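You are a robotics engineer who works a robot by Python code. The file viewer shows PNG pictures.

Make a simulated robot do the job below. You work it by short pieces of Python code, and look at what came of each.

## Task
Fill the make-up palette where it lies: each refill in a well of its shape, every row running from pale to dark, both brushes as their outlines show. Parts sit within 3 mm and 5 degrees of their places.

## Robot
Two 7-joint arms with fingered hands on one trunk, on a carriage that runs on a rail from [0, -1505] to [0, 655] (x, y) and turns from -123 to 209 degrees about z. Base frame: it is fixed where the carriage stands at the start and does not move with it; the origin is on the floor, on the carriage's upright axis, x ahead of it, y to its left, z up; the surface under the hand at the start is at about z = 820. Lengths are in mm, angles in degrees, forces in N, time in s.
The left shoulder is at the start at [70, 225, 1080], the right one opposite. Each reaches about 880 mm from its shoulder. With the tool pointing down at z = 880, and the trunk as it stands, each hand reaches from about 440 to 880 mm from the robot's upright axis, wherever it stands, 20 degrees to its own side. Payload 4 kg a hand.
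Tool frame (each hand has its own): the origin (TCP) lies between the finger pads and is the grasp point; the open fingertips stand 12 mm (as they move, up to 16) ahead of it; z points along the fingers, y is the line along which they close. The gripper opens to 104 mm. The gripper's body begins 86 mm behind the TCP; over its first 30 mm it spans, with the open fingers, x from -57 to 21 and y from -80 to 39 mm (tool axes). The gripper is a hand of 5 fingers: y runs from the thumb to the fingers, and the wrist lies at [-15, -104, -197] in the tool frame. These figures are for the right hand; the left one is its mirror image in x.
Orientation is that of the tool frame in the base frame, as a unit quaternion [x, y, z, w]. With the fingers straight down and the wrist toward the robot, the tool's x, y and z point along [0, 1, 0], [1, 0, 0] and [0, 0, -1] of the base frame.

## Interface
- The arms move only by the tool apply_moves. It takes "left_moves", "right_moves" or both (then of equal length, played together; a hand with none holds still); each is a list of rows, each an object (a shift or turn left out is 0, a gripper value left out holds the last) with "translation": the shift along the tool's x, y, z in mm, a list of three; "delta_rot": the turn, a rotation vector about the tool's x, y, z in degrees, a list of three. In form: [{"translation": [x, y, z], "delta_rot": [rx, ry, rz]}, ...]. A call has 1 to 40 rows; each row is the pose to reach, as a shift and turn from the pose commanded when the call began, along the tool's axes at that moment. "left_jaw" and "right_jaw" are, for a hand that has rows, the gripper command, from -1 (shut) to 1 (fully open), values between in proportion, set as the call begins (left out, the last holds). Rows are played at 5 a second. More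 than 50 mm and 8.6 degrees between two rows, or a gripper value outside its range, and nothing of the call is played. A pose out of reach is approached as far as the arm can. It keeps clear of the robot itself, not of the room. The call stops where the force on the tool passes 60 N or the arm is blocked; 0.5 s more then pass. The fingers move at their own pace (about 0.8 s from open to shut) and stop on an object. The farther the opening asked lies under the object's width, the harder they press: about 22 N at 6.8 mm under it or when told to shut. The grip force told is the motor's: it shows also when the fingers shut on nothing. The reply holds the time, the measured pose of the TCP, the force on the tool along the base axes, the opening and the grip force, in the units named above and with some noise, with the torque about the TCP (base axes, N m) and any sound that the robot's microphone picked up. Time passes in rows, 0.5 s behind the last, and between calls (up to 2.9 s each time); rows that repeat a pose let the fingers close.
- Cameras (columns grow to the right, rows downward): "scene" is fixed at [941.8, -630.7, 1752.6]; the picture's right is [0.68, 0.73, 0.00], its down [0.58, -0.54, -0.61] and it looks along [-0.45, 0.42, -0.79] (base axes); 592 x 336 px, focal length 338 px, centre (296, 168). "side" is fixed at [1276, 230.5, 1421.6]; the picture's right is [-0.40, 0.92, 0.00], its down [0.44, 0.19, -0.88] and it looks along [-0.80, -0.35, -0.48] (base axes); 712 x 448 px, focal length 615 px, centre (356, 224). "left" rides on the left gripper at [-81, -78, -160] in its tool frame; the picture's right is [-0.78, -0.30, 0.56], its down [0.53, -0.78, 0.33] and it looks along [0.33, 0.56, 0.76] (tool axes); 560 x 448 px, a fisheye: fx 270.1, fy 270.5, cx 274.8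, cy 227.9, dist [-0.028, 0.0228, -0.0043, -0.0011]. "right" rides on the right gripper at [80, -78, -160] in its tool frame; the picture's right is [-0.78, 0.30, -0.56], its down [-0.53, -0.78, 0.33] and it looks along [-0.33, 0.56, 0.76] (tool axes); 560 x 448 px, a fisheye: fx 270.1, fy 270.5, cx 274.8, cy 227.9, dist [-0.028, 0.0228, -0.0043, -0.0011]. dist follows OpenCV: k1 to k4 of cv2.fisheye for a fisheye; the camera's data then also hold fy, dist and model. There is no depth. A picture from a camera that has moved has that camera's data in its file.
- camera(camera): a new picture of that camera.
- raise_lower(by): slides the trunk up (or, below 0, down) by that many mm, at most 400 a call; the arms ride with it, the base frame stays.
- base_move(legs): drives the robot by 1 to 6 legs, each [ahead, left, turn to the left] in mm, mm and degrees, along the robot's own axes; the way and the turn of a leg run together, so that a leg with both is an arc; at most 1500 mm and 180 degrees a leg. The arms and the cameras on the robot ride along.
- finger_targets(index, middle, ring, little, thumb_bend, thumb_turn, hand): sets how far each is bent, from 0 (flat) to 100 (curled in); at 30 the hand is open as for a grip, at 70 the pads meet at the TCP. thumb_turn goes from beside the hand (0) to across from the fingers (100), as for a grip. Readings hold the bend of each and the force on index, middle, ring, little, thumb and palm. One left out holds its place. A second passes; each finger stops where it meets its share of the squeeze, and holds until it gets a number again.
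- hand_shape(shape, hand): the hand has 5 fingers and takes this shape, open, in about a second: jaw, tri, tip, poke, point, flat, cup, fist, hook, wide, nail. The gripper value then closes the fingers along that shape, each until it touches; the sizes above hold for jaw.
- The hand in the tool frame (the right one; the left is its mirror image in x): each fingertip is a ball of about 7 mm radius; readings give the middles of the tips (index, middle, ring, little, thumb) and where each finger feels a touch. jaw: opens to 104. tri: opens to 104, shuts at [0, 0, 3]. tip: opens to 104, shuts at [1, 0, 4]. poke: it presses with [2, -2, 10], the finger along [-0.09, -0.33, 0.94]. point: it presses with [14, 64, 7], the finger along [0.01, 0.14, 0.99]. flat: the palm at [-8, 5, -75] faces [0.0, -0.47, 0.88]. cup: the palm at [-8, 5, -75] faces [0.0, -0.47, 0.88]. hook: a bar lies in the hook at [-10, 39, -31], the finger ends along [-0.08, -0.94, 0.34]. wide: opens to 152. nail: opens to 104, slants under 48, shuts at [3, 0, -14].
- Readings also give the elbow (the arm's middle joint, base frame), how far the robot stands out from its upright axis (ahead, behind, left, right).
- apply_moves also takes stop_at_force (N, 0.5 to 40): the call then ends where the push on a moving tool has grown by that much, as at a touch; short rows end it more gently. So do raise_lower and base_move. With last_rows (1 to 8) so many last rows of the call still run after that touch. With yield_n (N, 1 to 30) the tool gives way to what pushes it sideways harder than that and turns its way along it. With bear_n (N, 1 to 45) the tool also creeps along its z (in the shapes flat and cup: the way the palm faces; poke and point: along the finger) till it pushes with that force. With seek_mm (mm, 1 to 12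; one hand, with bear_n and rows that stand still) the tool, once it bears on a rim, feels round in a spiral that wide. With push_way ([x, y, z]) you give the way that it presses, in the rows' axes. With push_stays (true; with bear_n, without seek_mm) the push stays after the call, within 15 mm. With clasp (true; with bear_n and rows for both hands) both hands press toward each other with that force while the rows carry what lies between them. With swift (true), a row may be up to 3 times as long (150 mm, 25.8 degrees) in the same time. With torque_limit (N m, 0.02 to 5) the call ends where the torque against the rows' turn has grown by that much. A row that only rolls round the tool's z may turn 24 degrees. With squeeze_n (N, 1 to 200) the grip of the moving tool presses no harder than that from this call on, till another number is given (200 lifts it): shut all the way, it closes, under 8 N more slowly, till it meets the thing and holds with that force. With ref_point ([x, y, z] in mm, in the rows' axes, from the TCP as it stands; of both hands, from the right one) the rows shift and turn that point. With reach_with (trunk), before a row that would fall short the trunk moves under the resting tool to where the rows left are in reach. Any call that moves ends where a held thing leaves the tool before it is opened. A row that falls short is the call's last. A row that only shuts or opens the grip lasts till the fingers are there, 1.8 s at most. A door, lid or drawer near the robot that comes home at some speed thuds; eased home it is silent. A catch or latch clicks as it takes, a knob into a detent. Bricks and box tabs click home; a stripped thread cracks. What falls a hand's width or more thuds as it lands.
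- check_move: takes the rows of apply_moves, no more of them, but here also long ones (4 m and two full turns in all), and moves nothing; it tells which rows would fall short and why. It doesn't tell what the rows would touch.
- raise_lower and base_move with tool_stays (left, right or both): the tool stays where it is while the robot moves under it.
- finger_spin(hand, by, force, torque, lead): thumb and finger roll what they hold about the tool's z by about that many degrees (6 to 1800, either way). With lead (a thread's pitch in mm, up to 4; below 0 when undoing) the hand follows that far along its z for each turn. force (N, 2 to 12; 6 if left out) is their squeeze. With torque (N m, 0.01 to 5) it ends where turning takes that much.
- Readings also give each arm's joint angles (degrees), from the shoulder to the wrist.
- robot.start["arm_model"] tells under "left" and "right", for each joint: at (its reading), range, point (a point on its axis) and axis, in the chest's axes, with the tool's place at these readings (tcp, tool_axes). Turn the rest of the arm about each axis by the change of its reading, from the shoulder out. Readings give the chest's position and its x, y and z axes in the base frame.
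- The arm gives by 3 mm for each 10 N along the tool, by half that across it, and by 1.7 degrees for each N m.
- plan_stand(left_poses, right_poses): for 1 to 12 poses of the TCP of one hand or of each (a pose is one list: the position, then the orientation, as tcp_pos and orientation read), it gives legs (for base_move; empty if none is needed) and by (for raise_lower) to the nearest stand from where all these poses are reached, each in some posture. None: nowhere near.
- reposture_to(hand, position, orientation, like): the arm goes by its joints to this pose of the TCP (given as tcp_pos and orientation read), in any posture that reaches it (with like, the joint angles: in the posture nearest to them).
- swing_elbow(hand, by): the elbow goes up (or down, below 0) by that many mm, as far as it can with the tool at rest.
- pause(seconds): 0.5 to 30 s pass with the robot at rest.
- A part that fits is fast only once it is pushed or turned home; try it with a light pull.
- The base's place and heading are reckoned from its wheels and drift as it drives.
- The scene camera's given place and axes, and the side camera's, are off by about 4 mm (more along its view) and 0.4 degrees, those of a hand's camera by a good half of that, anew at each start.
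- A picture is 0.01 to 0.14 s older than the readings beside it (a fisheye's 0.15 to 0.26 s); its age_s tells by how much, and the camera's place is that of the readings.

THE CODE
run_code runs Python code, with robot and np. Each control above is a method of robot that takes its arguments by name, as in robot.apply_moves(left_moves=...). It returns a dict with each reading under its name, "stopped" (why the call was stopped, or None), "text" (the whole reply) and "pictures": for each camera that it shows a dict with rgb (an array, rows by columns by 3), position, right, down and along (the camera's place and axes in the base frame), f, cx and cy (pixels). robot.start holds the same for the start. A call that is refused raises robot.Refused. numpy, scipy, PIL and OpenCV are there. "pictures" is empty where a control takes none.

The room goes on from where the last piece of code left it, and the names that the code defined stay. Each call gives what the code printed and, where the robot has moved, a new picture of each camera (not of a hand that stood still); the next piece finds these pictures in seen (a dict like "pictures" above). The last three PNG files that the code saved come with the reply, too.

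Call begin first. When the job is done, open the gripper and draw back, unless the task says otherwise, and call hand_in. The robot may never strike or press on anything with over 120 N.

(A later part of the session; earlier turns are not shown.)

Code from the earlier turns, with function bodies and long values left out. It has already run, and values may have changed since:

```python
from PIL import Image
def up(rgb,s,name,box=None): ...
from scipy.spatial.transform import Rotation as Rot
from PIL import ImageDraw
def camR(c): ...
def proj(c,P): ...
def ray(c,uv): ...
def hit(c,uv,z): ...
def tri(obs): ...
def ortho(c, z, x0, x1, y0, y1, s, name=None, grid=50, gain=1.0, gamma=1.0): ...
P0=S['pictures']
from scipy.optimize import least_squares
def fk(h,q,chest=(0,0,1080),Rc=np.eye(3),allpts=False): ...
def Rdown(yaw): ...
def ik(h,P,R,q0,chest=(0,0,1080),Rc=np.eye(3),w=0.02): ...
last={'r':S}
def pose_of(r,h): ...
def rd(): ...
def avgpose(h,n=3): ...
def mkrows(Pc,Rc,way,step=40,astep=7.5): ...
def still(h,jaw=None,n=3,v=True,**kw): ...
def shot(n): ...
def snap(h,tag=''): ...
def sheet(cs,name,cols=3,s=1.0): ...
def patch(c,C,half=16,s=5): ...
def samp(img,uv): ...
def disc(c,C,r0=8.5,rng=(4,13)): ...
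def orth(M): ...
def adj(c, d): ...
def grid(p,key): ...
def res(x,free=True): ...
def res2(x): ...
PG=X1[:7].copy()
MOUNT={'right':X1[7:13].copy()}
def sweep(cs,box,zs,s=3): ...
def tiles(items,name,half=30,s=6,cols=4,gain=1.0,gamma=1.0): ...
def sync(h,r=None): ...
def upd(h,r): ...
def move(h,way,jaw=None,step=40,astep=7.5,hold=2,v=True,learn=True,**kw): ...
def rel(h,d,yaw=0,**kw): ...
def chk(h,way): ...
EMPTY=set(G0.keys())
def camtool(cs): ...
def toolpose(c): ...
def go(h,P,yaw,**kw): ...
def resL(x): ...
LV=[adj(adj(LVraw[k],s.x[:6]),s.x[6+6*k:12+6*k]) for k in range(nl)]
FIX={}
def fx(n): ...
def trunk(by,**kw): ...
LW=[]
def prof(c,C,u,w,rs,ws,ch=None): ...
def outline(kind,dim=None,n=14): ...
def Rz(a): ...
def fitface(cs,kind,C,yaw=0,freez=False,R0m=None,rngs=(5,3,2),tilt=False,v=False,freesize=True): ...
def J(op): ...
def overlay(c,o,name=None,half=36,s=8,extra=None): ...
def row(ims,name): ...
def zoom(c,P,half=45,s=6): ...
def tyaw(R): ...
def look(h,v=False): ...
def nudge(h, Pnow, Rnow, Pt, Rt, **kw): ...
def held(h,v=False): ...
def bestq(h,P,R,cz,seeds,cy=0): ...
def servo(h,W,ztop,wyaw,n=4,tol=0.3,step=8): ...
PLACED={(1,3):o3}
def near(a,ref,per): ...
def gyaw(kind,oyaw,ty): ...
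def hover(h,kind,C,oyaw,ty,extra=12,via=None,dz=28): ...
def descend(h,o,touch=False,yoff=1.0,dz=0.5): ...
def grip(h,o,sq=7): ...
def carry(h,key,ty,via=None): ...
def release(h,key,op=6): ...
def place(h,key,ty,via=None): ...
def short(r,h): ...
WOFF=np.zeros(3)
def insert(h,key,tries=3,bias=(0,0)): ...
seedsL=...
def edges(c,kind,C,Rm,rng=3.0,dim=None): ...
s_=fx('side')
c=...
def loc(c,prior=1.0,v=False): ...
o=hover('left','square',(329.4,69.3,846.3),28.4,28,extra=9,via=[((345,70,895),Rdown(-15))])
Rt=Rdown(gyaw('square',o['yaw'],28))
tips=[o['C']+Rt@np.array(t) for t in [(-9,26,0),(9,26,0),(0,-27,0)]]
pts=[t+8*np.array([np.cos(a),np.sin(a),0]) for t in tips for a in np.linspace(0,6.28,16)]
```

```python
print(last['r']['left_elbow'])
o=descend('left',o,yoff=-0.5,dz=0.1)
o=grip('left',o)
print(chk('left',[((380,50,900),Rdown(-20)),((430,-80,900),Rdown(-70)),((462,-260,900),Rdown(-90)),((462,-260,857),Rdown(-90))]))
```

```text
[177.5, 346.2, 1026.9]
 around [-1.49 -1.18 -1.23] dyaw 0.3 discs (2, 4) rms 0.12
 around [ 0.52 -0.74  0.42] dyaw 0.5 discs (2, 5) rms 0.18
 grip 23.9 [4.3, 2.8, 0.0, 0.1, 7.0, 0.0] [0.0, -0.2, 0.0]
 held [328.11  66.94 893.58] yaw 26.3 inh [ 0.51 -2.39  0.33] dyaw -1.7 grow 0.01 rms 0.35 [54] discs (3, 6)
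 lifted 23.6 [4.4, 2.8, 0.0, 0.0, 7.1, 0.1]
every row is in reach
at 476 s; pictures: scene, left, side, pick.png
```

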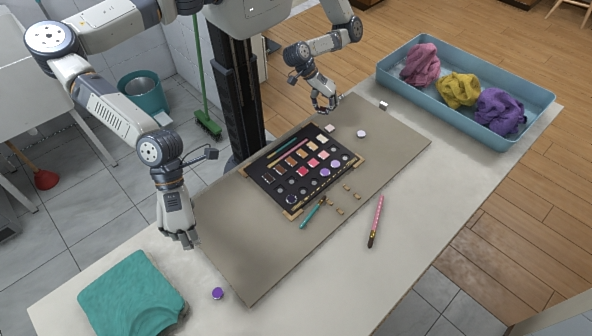

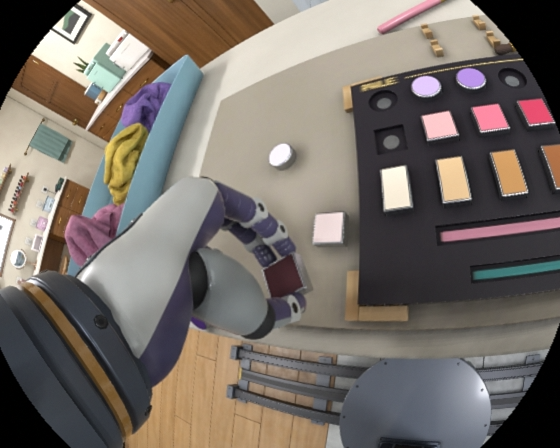

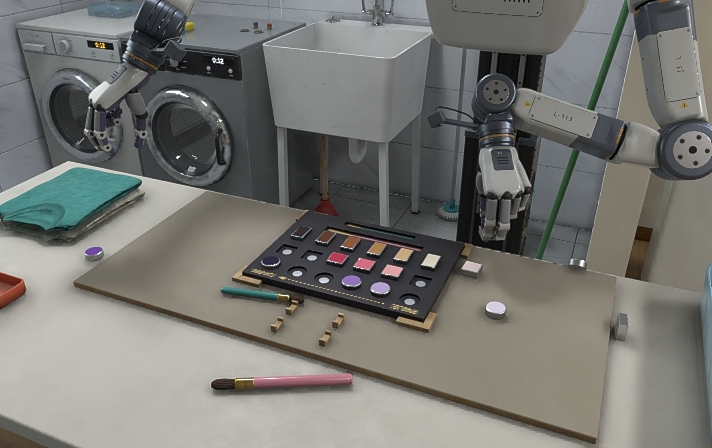

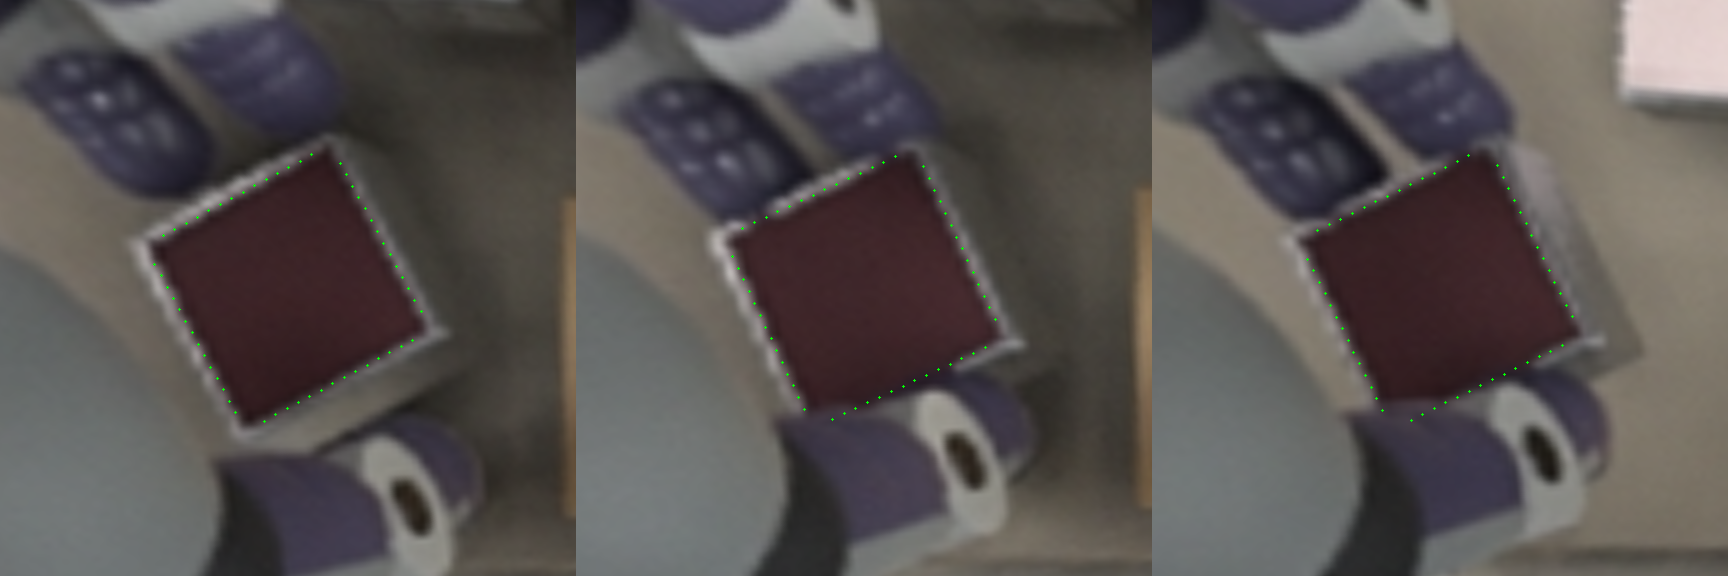

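```python
place('left',(1,5),-90,via=[((380,50,900),Rdown(-20)),((430,-80,900),Rdown(-70))])
print(last['r']['left_elbow'])
```

```text
over (1, 5) [57.4, -14.5, -89.1, 50.3, 77.9, -44.0, -31.4] 23.9
  servo err [ 0.68  4.26 -9.57] dyaw 2.1 discs (3, 2) rms 0.33 inh [ 0.99 -1.79  0.33]
  servo err [-1.6  -0.47  0.55] dyaw -0.0 discs (3, 2) rms 0.25 inh [ 1.04 -1.84  0.33]
  servo err [-0.36 -0.39  0.76] dyaw 0.2 discs (3, 4) rms 0.32 inh [ 1.03 -1.78  0.33]
  servo err [ 0.63  0.5  -1.02] dyaw 0.2 discs (3, 3) rms 0.30 inh [ 0.99 -1.81  0.33]
  servo err [ 0.81 -0.9  -0.18] dyaw -0.2 discs (3, 2) rms 0.23 inh [ 1.03 -1.79  0.33]
  servo err [ 0.13 -0.01  0.01] dyaw -1.1 discs (3, 4) rms 0.25 inh [ 0.46 -1.66  0.33]
left t 487.5 stop: stopped in row 8 (left hand): the force on the tool changed by as much pos [462.6, -260.2, 860.5] F [-1.3, 0.0, 1.2] None open 24.5 grip 7.1 ff [4.4, 3.4, 0.1, 0.0, 7.7, 0.0]
 held [ 463.32 -260.46  859.95] yaw -90.0 inh [ 0.85 -1.96  0.33] dyaw -2.4 grow 0.21 rms 0.32 [55] discs (0, 4)
 not in; err [ 0.56 -0.11 16.47] [ 462.56 -262.46  860.28] [-1.3, 0.0, 1.2] [4.4, 3.4, 0.1, 0.0, 7.7, 0.0]
  servo err [-1.05 -0.11  0.1 ] dyaw 0.1 discs (2, 4) rms 0.30 inh [ 0.91 -1.95  0.33]
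  servo err [ 0.55 -0.05 -0.07] dyaw 0.1 discs (3, 3) rms 0.24 inh [ 0.97 -2.02  0.33]
  servo err [-0.23  0.5  -0.05] dyaw 0.2 discs (3, 2) rms 0.30 inh [ 0.91 -1.98  0.33]
  servo err [-0.2  -0.67  0.15] dyaw 0.6 discs (3, 4) rms 0.30 inh [ 0.96 -1.99  0.33]
  servo err [-0.12  0.61  0.26] dyaw -0.5 discs (3, 4) rms 0.23 inh [ 0.91 -2.    0.33]
  servo err [0.21 0.52 0.39] dyaw -0.4 discs (3, 4) rms 0.33 inh [ 0.93 -1.96  0.33]
left t 494.7 stop: stopped in row 11 (left hand): the force on the tool changed by as muc pos [461.9, -259.9, 859.3] F [-0.5, -0.1, 1.2] None open 22.0 grip 6.9 ff [5.5, 3.2, 0.0, 0.1, 7.2, 0.1]
 held [ 461.98 -260.2   859.72] yaw -88.3 inh [ 0.97 -2.96  0.33] dyaw -1.1 grow 0.12 rms 0.30 [53] discs (3, 2)
 released 36.2 [0.1, 0.0, 0.0, 0.1, 0.1, 0.0] [-0.3, -1.5, 0.1]
 seat (1, 5) off [-0.04  0.21] yaw 1.5 rms 0.22 [56, 50]
[349.0, 133.5, 1157.7]
at 499 s; pictures: scene, left, side, place.png
```

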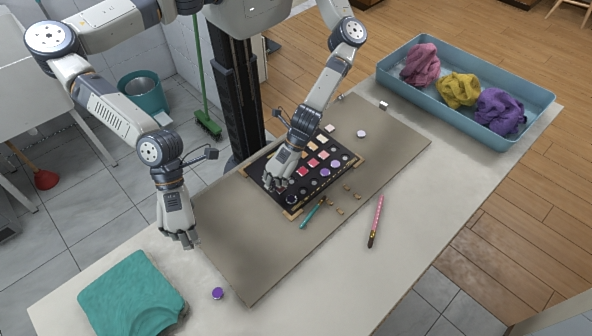

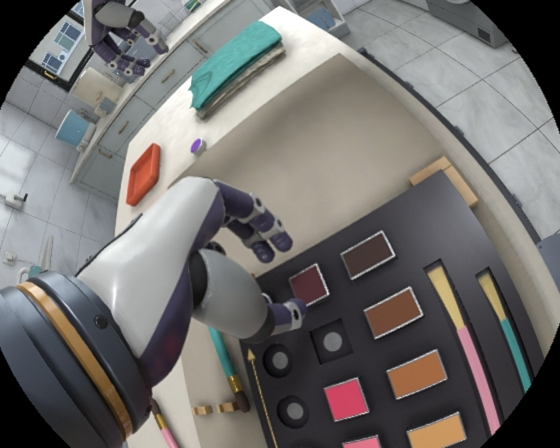

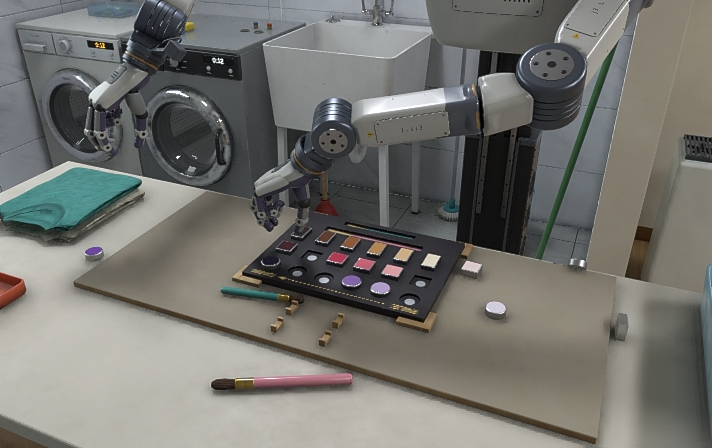

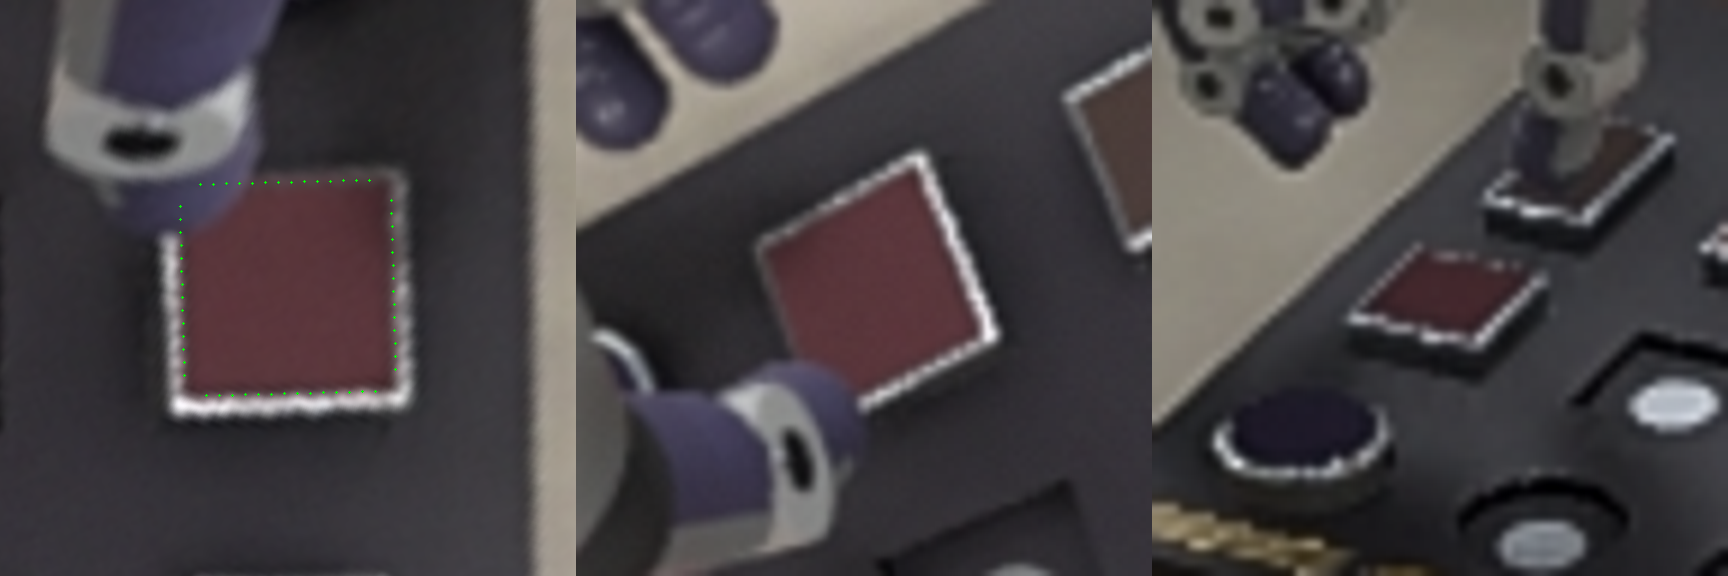

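```python
o=hover('left','square',(381.4,53.9,846.3),-2.7,-3,via=[((430,-80,900),Rdown(-70))])
o=descend('left',o,yoff=-1.0,dz=0.0)
o=grip('left',o)
place('left',(1,0),0)
```

```text
square [381.46  54.15 846.3 ] yaw -3.1 grow 0.12 rms 0.21 [55] 
 hover [381.11  52.34 873.8 ] tyaw -3.1 discs (5, 8) [27.7, 31.9, -77.8, 120.6, -2.3, -85.8, 77.4]
 around [-0.4  -0.27 -0.21] dyaw -0.1 discs (5, 5) rms 0.18
 grip 24.8 [3.1, 3.5, 0.1, 0.0, 6.7, 0.1] [0.4, -1.2, 0.0]
 held [383.5   54.35 894.24] yaw -3.8 inh [-0.05 -0.42 -0.12] dyaw -0.7 grow 0.51 rms 0.34 [42] discs (5, 10)
 lifted 24.8 [3.3, 3.6, 0.0, 0.0, 6.7, 0.1]
 over (1, 0) [35.1, 17.7, -74.5, 102.8, 2.8, -85.3, 75.0] 24.8
  servo err [ -0.69   0.89 -10.54] dyaw 1.0 discs (3, 9) rms 0.29 inh [-0.05 -0.45 -0.12]
  servo err [ 1.02  0.16 -0.35] dyaw -0.6 discs (3, 9) rms 0.25 inh [-0.14 -0.47 -0.12]
  servo err [ 0.17 -0.79 -0.62] dyaw 0.3 discs (3, 9) rms 0.29 inh [-0.14 -0.45 -0.12]
  servo err [-0.44 -0.1   0.61] dyaw 0.3 discs (3, 9) rms 0.27 inh [-0.19 -0.39 -0.12]
  servo err [-0.59  0.06 -0.64] dyaw 0.1 discs (3, 9) rms 0.38 inh [-0.16 -0.37 -0.12]
  servo err [ 0.22 -0.53  0.4 ] dyaw -1.1 discs (3, 9) rms 0.31 inh [-0.21 -0.48 -0.12]
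left t 518.0 stop: stopped in row 8 (left hand): the force on the tool changed by as much pos [461.7, -9.6, 859.2] F [0.5, 0.0, -0.1] None open 25.7 grip 6.9 ff [3.1, 3.4, 0.0, 0.0, 6.1, 0.0]
 held [461.84 -10.65 860.49] yaw 1.4 inh [-0.5  -0.45 -0.12] dyaw 0.3 grow 0.47 rms 0.26 [55] discs (3, 9)
 not in; err [ 0.08 -0.29 17.  ] [462.28 -10.14 860.36] [0.5, 0.0, -0.1] [3.1, 3.4, 0.0, 0.0, 6.1, 0.0]
  servo err [ 0.1  -1.31 -0.68] dyaw -1.2 discs (3, 9) rms 0.19 inh [-0.16 -0.46 -0.12]
  servo err [-0.08  0.07  0.37] dyaw 0.6 discs (3, 9) rms 0.19 inh [-0.09 -0.55 -0.12]
  servo err [0.44 1.03 0.28] dyaw -0.1 discs (3, 9) rms 0.22 inh [-0.07 -0.49 -0.12]
  servo err [-0.39 -0.08 -0.31] dyaw -0.6 discs (3, 9) rms 0.20 inh [-0.15 -0.49 -0.12]
left t 523.5 stop: stopped in row 11 (left hand): the force on the tool changed by as muc pos [460.7, -10.0, 858.8] F [1.4, -0.6, 1.0] None open 26.4 grip 7.2 ff [3.8, 3.1, 0.0, 0.1, 7.0, 0.1]
 held [461.95  -9.76 859.76] yaw 0.1 inh [ 0.43 -0.57 -0.12] dyaw -0.3 grow 0.39 rms 0.23 [54] discs (3, 9)
 released 34.5 [0.0, 0.1, 0.1, 0.1, 0.6, 0.0] [0.5, 0.4, 1.1]
 seat (1, 0) off [-0.06  0.35] yaw 0.3 rms 0.22 [56, 52]
at 528 s; pictures: scene, left, side, pick.png, place.png
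```

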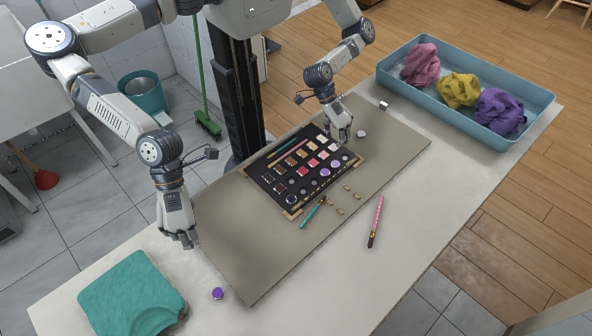

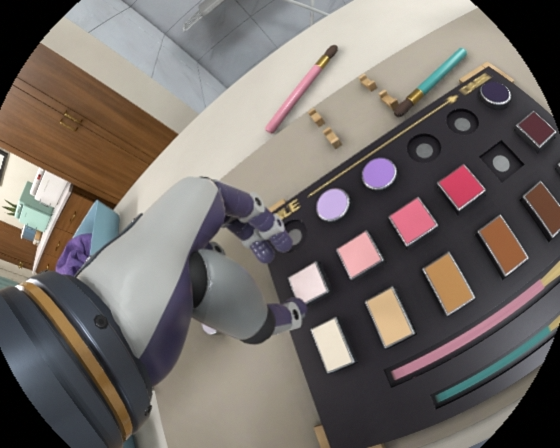

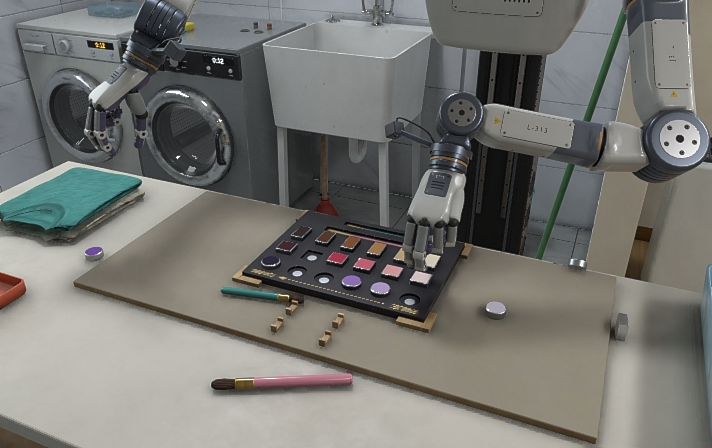

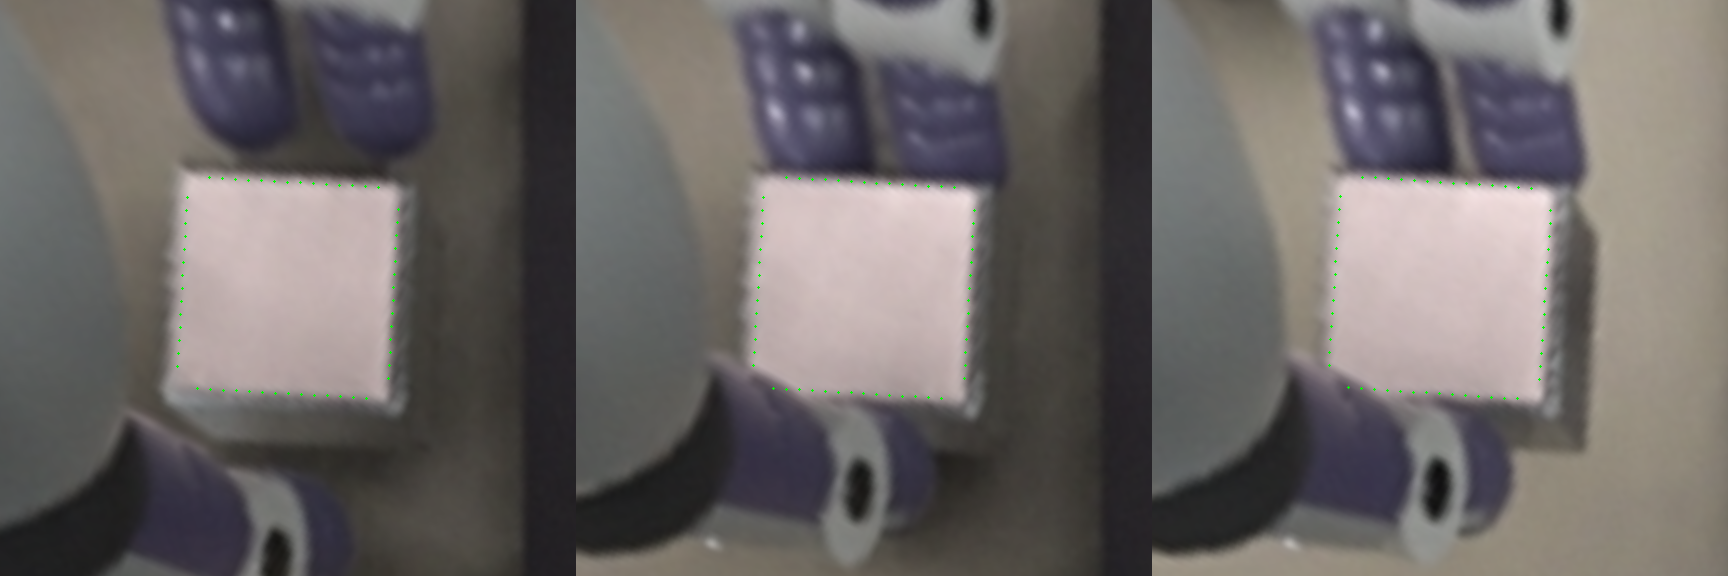

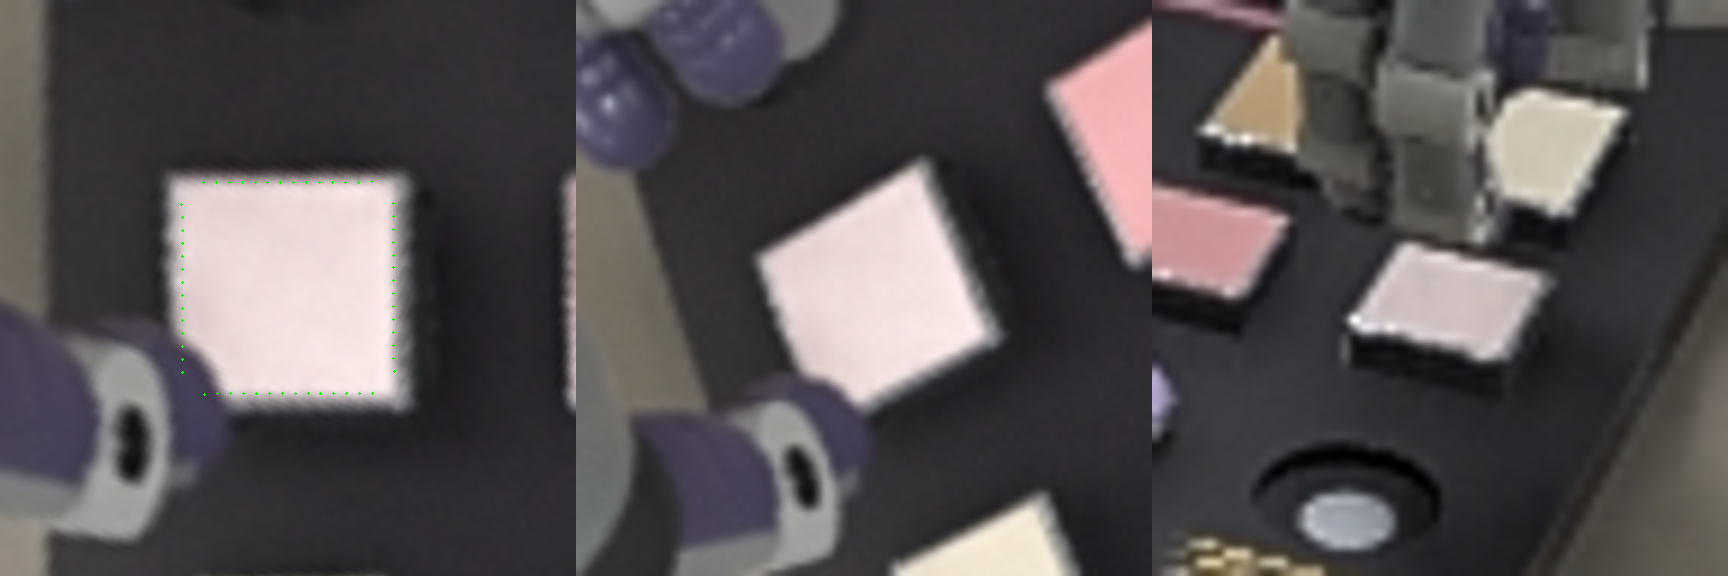

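```python
o=hover('left','round',(479.5,117.8,846.3),0,0)
o=descend('left',o,yoff=-0.7,dz=0.1)
o=grip('left',o)
place('left',(0,0),0)
```

```text
round [479.19 117.21 846.3 ] yaw 0.0 grow 0.95 rms 0.35 [53] 
 hover [480.2  116.33 874.12] tyaw -0.5 discs (2, 5) [32.5, 37.3, -68.1, 110.8, 9.5, -74.0, 69.7]
 around [-0.4  -1.64 -1.5 ] dyaw 0.0 discs (1, 3) rms 0.26
 around [ 0.02 -1.04 -0.1 ] dyaw 0.0 discs (1, 4) rms 0.26
 grip 25.8 [2.1, 3.4, 0.0, 0.0, 5.4, 0.0] [-0.3, 0.4, -0.4]
 held [477.69 117.62 895.34] yaw 0.0 inh [-0.23 -1.83 -0.14] dyaw 0.0 grow 0.87 rms 0.46 [39] discs (2, 6)
 lifted 25.3 [2.7, 3.8, 0.0, 0.1, 6.1, 0.0]
 over (0, 0) [38.7, 15.5, -71.3, 93.7, 6.5, -79.6, 70.8] 25.2
  servo err [ -1.85  -0.03 -10.83] dyaw 0.0 discs (2, 9) rms 0.40 inh [-0.06 -1.17 -0.14]
  servo err [-0.17 -0.43 -0.08] dyaw 0.0 discs (2, 9) rms 0.39 inh [-0.1  -1.34 -0.14]
  servo err [-0.4  -0.15  0.06] dyaw 0.0 discs (2, 9) rms 0.48 inh [-0.09 -1.07 -0.14]
left t 544.7 stop: stopped in row 11 (left hand): the force on the tool changed by as muc pos [516.9, -9.8, 860.4] F [-0.2, 0.2, 0.3] None open 25.3 grip 7.1 ff [2.4, 4.7, 0.0, 0.0, 6.4, 0.1]
 held [516.09 -10.29 859.68] yaw -0.0 inh [ 0.02 -1.07 -0.14] dyaw 0.0 grow 0.38 rms 0.40 [36] discs (2, 9)
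 released 35.2 [0.0, 0.1, 0.0, 0.1, 0.1, 0.0] [-0.6, 0.3, 1.0]
 seat (0, 0) off [-0.6  -0.03] yaw 0.2 rms 0.37 [53, 49]
at 549 s; pictures: scene, left, side, pick.png, place.png
```

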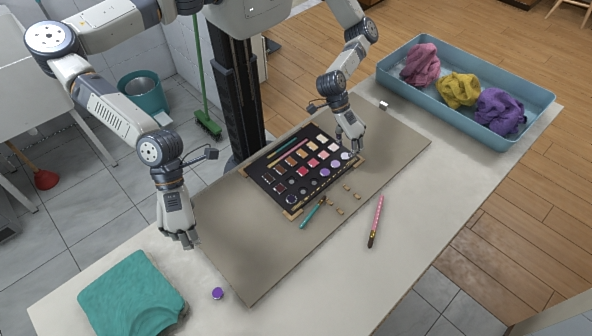

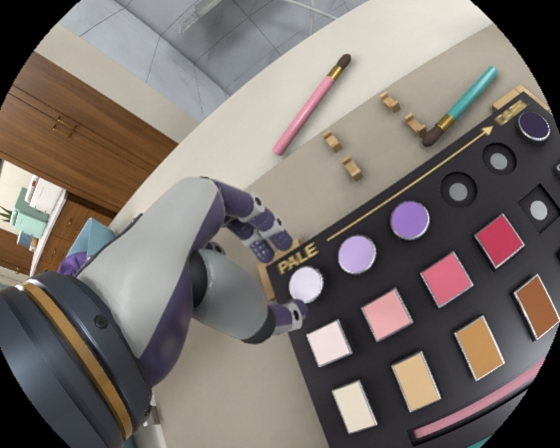

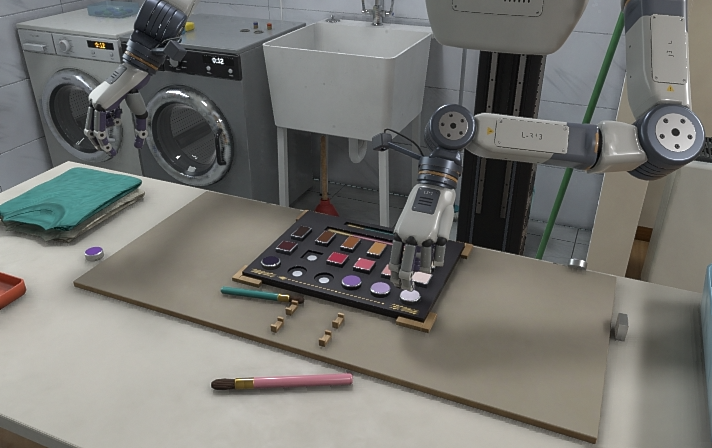

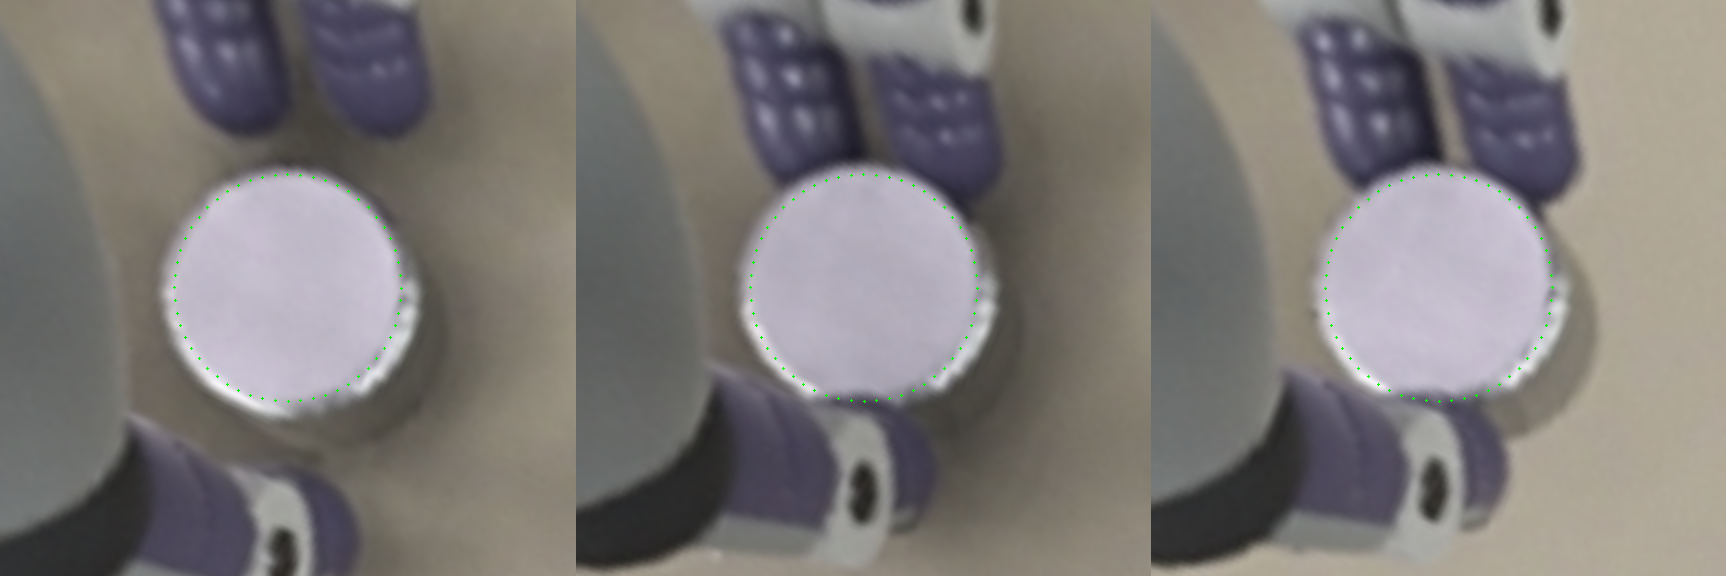

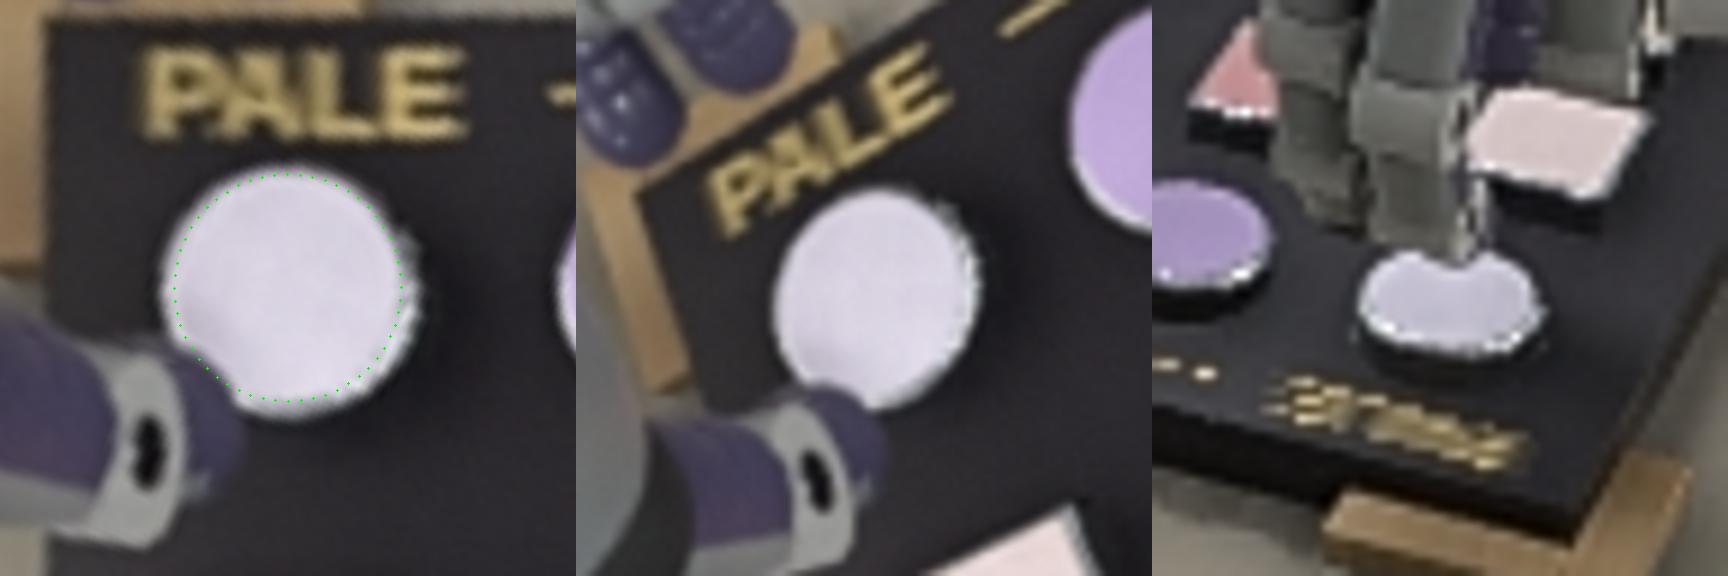

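```python
Pt,e=tri([(LW[0],(602/1.5,564/1.5)),(LW[1],((1596-840)/1.5,426/1.5)),(LW[2],(792/1.5,(985-672)/1.5)),(LW[3],((1501-840)/1.5,(1187-672)/1.5))]); print(Pt,e)
Rl=Rot.from_euler('y',-45,degrees=True).as_matrix()
ol=fitface(LW,'round',Pt,R0m=Rl,freez=True,tilt=True,v=True,rngs=(4,3,2,2)); print(ol['R'][:,2],np.degrees(np.arccos(ol['R'][2,2])))
def wire(c,C,R,kind,half=30,s=9):
    u0,v0=proj(c,C); u0=int(u0)-half; v0=int(v0)-half
    im=Image.fromarray(c['rgb']).crop((u0,v0,u0+2*half,v0+2*half)).resize((2*half*s,)*2,Image.BICUBIC); D=ImageDraw.Draw(im)
    if kind=='round': L=[(15.4*np.cos(a),15.4*np.sin(a)) for a in np.linspace(0,6.283,25)]
    else: L=[(14.4,14.4),(14.4,-14.4),(-14.4,-14.4),(-14.4,14.4),(14.4,14.4)]
    px=lambda p:tuple((proj(c,C+R@np.array(p))+0.5-[u0,v0])*s)
    for z,col in [(-0.7,(0,255,0)),(-13.3,(255,255,0))]:
        D.line([px((a,b,z)) for a,b in L],fill=col)
    if kind!='round':
        for a,b in L: D.line([px((a,b,-0.7)),px((a,b,-13.3))],fill=(0,255,255))
    return im
s_=fx('side')
row([wire(c,ol['C'],ol['R'],'round',22,8) for c in LW+[s_]],'a.png')
Rs=Rot.from_euler('z',4,degrees=True).as_matrix()@Rot.from_euler('x',-90,degrees=True).as_matrix()
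Cs=np.array([442,303,835.3])
row([wire(c,Cs,Rs,'square',22,8) for c in [LV[6],LW[1],LW[2],LW[3],s_]],'b.png')
```

```text
[283.3  217.17 834.94] [array([0.2, 0.8]), array([-0.4, -0.2]), array([-0.2, -0.1]), array([ 0.1, -0.1])]
round [283.7  217.46 838.07] yaw -0.8 grow 0.17 rms 0.80 [56, 43, 56, 56] [ 0.7  -3.83]
[-0.75 -0.01  0.66] 48.83736512807046
at 549 s; pictures: a.png, b.png
```

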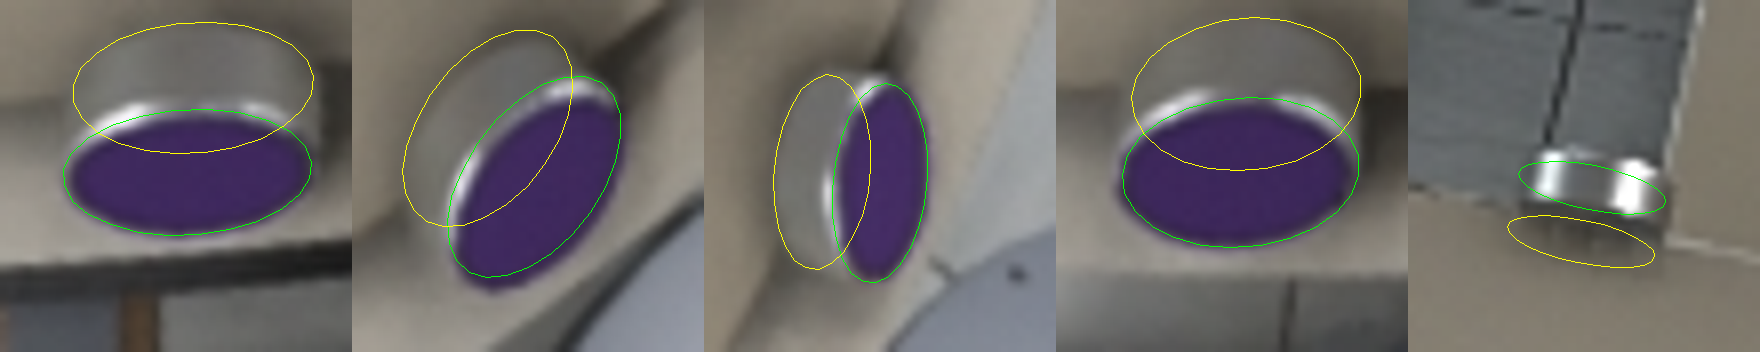

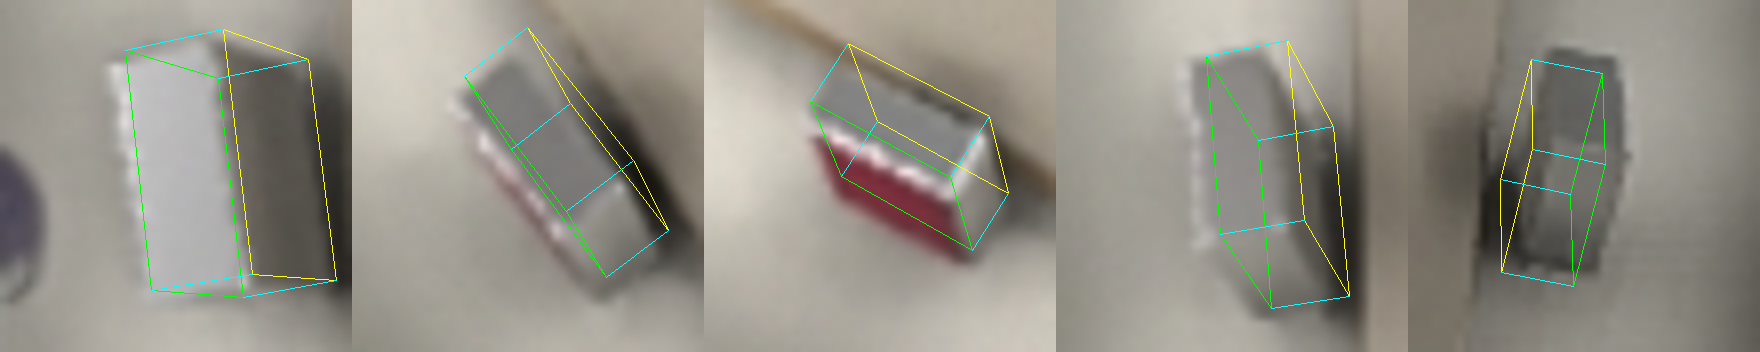

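```python
def Rx(a): return Rot.from_euler('x',a,degrees=True).as_matrix()
def Ry(a): return Rot.from_euler('y',a,degrees=True).as_matrix()
sl=seedsL+[np.array(last['r']['left_joint angles']),np.array([30,50,-100,120,60,-20,0.])]
for t in [0,25,49]:
    R=Ry(-t)@Rdown(-90)
    print('round',t,R[:,2],[bestq('left',np.array([284.5,217.5,841]),R,cz,sl) for cz in (1321,1420)])
for t in [-45,-30,0]:
    R=Rx(t)@Rdown(0)
    print('sq pick',t,R[:,2],[bestq('left',np.array([441,300,838]),R,cz,sl) for cz in (1321,)])
for t in [30,45]:
    for yw in [0,-45,-90]:
        R=Rz(yw)@Rx(t)@Rdown(0)
        print('sq put',t,yw,R[:,2],[bestq('left',np.array([460,160,845]),R,cz,sl) for cz in (1321,)])
# bin rim
print(tri([(LW[0],(356/1.5,87/1.5)),(LW[3],((1287-840)/1.5,(703-672)/1.5)),(LW[2],(303/1.5,(872-672)/1.5))]))
print(hit(LW[1],((1322-840)/1.5,560/1.5),920),hit(LW[1],((1340-840)/1.5,520/1.5),920),hit(LW[0],(380/1.5,430/1.5),821))
```

```text
round 0 [ 0.  0. -1.] [(np.float64(26.471083126513633), array([ 27.73,  70.66, -76.8 , 117.53,  84.42, -34.21, -60.03])), (np.float64(44.16840274429663), array([ 27.38,  60.21, -85.23,  99.83,  92.21, -26.25, -74.19]))]
round 25 [ 0.42  0.   -0.91] [(np.float64(19.372057939715646), array([ 15.93,  75.56, -78.61, 124.63,  15.5 , -12.31, -16.23])), (np.float64(38.29702803062325), array([  4.29,  62.47, -69.86, 105.7 ,  34.93,  -5.88, -43.72]))]
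round 49 [ 0.75  0.   -0.66] [(np.float64(23.139773584891856), array([   6.18,   73.16,  -82.77,  120.86,   97.71,   26.74, -123.87])), (np.float64(44.00690607820738), array([  19.08,   59.87, -102.26,   99.99,  -93.2 ,  -35.57,   72.  ]))]
sq pick -45 [ 0.   -0.71 -0.71] [(np.float64(54.485620602836576), array([ 23.98,  69.38, -72.94,  89.51,   8.33,  15.77, 104.27]))]
sq pick -30 [ 0.   -0.5  -0.87] [(np.float64(44.2296699143519), array([ -4.18,  61.97, -31.42,  99.77,  69.81, -19.12,  21.83]))]
sq pick 0 [ 0.  0. -1.] [(np.float64(31.654213017148038), array([  3.66,  57.9 , -40.03, 112.35,  14.2 , -50.1 ,  56.3 ]))]
sq put 30 0 [ 0.    0.5  -0.87] [(np.float64(21.24780443331214), array([  64.51,   25.52, -115.76,  103.75,   19.2 ,  -93.75,   89.7 ]))]
sq put 30 -45 [ 0.35  0.35 -0.87] [(np.float64(30.512309268065337), array([ 27.44,  45.52, -73.81, 113.49,  -5.6 , -57.56,  29.11]))]
sq put 30 -90 [ 0.5   0.   -0.87] [(np.float64(37.57510070170686), array([ 30.11,  54.82, -69.97, 106.42,  55.64, -24.6 , -52.33]))]
sq put 45 0 [ 0.    0.71 -0.71] [(np.float64(13.03712060065908), array([  20.98,   17.25,  -63.87,   95.21,  -28.28, -101.96,   40.06]))]
sq put 45 -45 [ 0.5   0.5  -0.71] [(np.float64(32.4264571565883), array([  48.85,   40.06, -107.43,  111.57,  -18.81,  -73.82,   48.89]))]
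sq put 45 -90 [ 0.71  0.   -0.71] [(np.float64(35.75637961265315), array([ 16.29,  54.03, -61.17, 108.24,  24.28, -15.17, -39.5 ]))]
(array([879.38, 415.11, 889.61]), [array([ 0.5, -1.2]), array([-1.1,  0.7]), array([0.6, 0.1])])
[292.42 409.28 920.  ] [310.76 389.72 920.  ] [403.29 405.82 821.  ]
at 549 s; pictures: none, as the robot has not moved
```

```python
h='left'
trunk(80)
nL=np.array([-0.75,0,0.66]); nL/=np.linalg.norm(nL); RL=Ry(-48.7)@Rdown(-90); CL=np.array([284.5,217.5,841.3])
way=[((470,130,950),Rdown(-45)),((360,217,930),Rdown(-90)),(CL+nL*70,RL),(CL+nL*35,RL)]
print(chk(h,way+[(CL,RL)]))
```

```text
trunk [1.3, 0.9, 1406.3] None [516.9, -9.5, 972.4] [499.3, -558.4, 1089.2]
every row is in reach
at 550 s; pictures: scene, right, left, side
```

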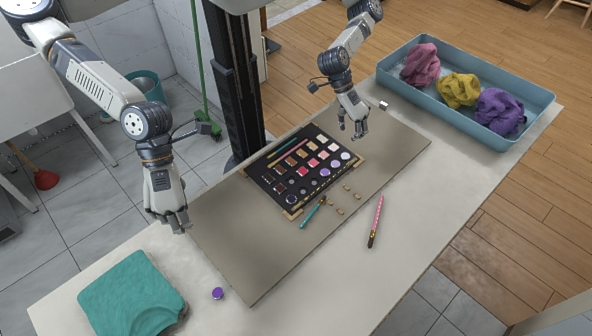

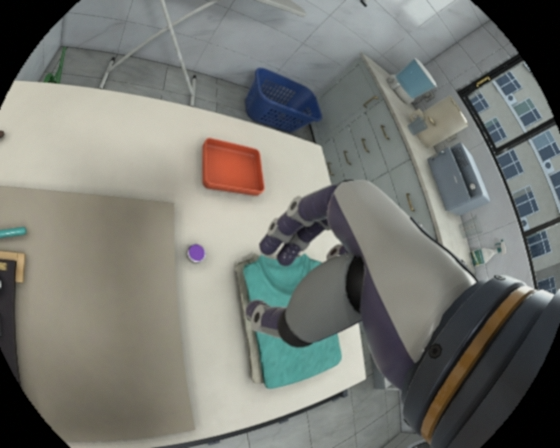

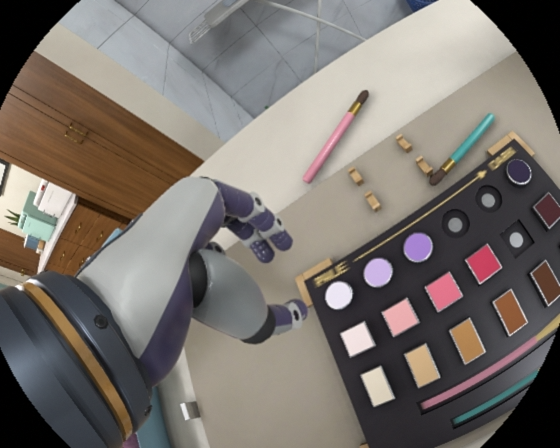

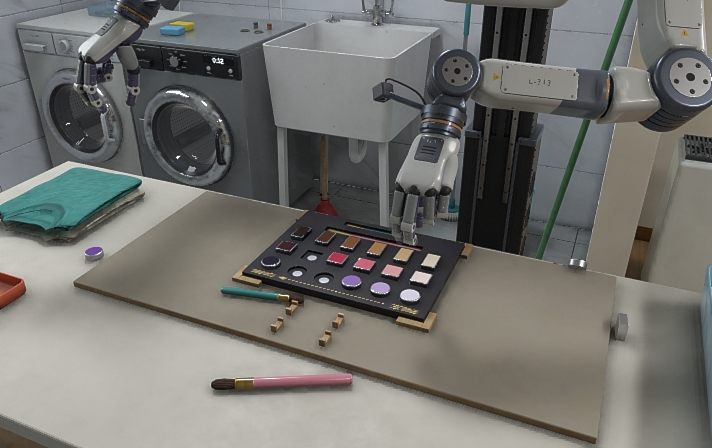

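```python
LR=[]
r=move(h,way[:2],jaw=J(43),hold=3); print(r['left_joint angles'],r['left_elbow'])
for P,R in [((310,217,900),Rdown(-90)),((270,217,900),Ry(-25)@Rdown(-90)),(CL+nL*70,RL),(CL+nL*35,RL)]:
    r=move(h,[(P,R)],hold=3,step=20,astep=6); print(r['left_joint angles'],r['left_elbow']); c,Pq,Rq=look(h); LR.append(c)
ol=fitface(LR+LW[:1]+LW[3:],'round',CL,R0m=Ry(-48.7),freez=True,tilt=True,v=True,rngs=(5,3,2,2)); print(ol['R'][:,2],np.degrees(np.arccos(ol['R'][2,2])))
s_=fx('side')
row([wire(c,ol['C'],ol['R'],'round',30,6) for c in LR+[s_]],'a.png')
```

```text
left t 553.5 stop: None pos [357.9, 214.6, 931.0] F [-0.1, 0.2, -0.7] [-0.02, 0.05, -0.1] open 41.5 grip 0.0 ff [0.0, 0.0, 0.0, 0.0, 0.1, 0.1]
[52.9, 64.7, -96.4, 108.1, 98.3, -34.2, -65.3] [198.7, 524.1, 1302.5]
left t 554.8 stop: None pos [309.9, 215.7, 901.0] F [-0.3, 0.5, 0.9] [-0.07, -0.36, -0.13] open 41.5 grip 0.1 ff [0.1, 0.1, 0.1, 0.0, 0.0, 0.1]
[46.9, 66.2, -98.8, 110.3, 93.4, -27.8, -65.0] [180.3, 528.0, 1298.4]
left t 556.5 stop: None pos [271.3, 217.7, 901.8] F [0.2, -0.1, -0.9] [0.33, 0.26, 0.15] open 41.5 grip 0.1 ff [0.0, 0.0, 0.0, 0.0, 0.0, 0.0]
[4.7, 72.7, -69.8, 121.4, 15.1, -11.3, -19.9] [85.0, 547.2, 1287.7]
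left t 558.3 stop: None pos [230.7, 218.4, 889.2] F [-1.0, 0.2, -0.4] [-0.01, -0.04, -0.45] open 41.5 grip 0.0 ff [0.1, 0.1, 0.0, 0.1, 0.0, 0.0]
[-50.3, 47.3, -17.6, 115.1, -27.0, 7.6, -23.1] [-98.3, 469.8, 1243.0]
left t 559.3 stop: None pos [259.0, 217.6, 865.4] F [0.4, 0.5, 0.1] [0.13, -0.3, -0.14] open 41.5 grip 0.1 ff [0.0, 0.0, 0.1, 0.1, 0.0, 0.1]
[-41.5, 47.3, -23.2, 109.7, -26.5, 7.4, -21.3] [-72.8, 467.0, 1213.4]
round [283.98 219.89 839.27] yaw 7.6 grow 0.02 rms 0.81 [43, 56, 56, 56, 33, 50] [-6.66 -0.28]
[-0.75  0.08  0.65] 49.321940118827655
at 559 s; pictures: scene, left, side, a.png
```

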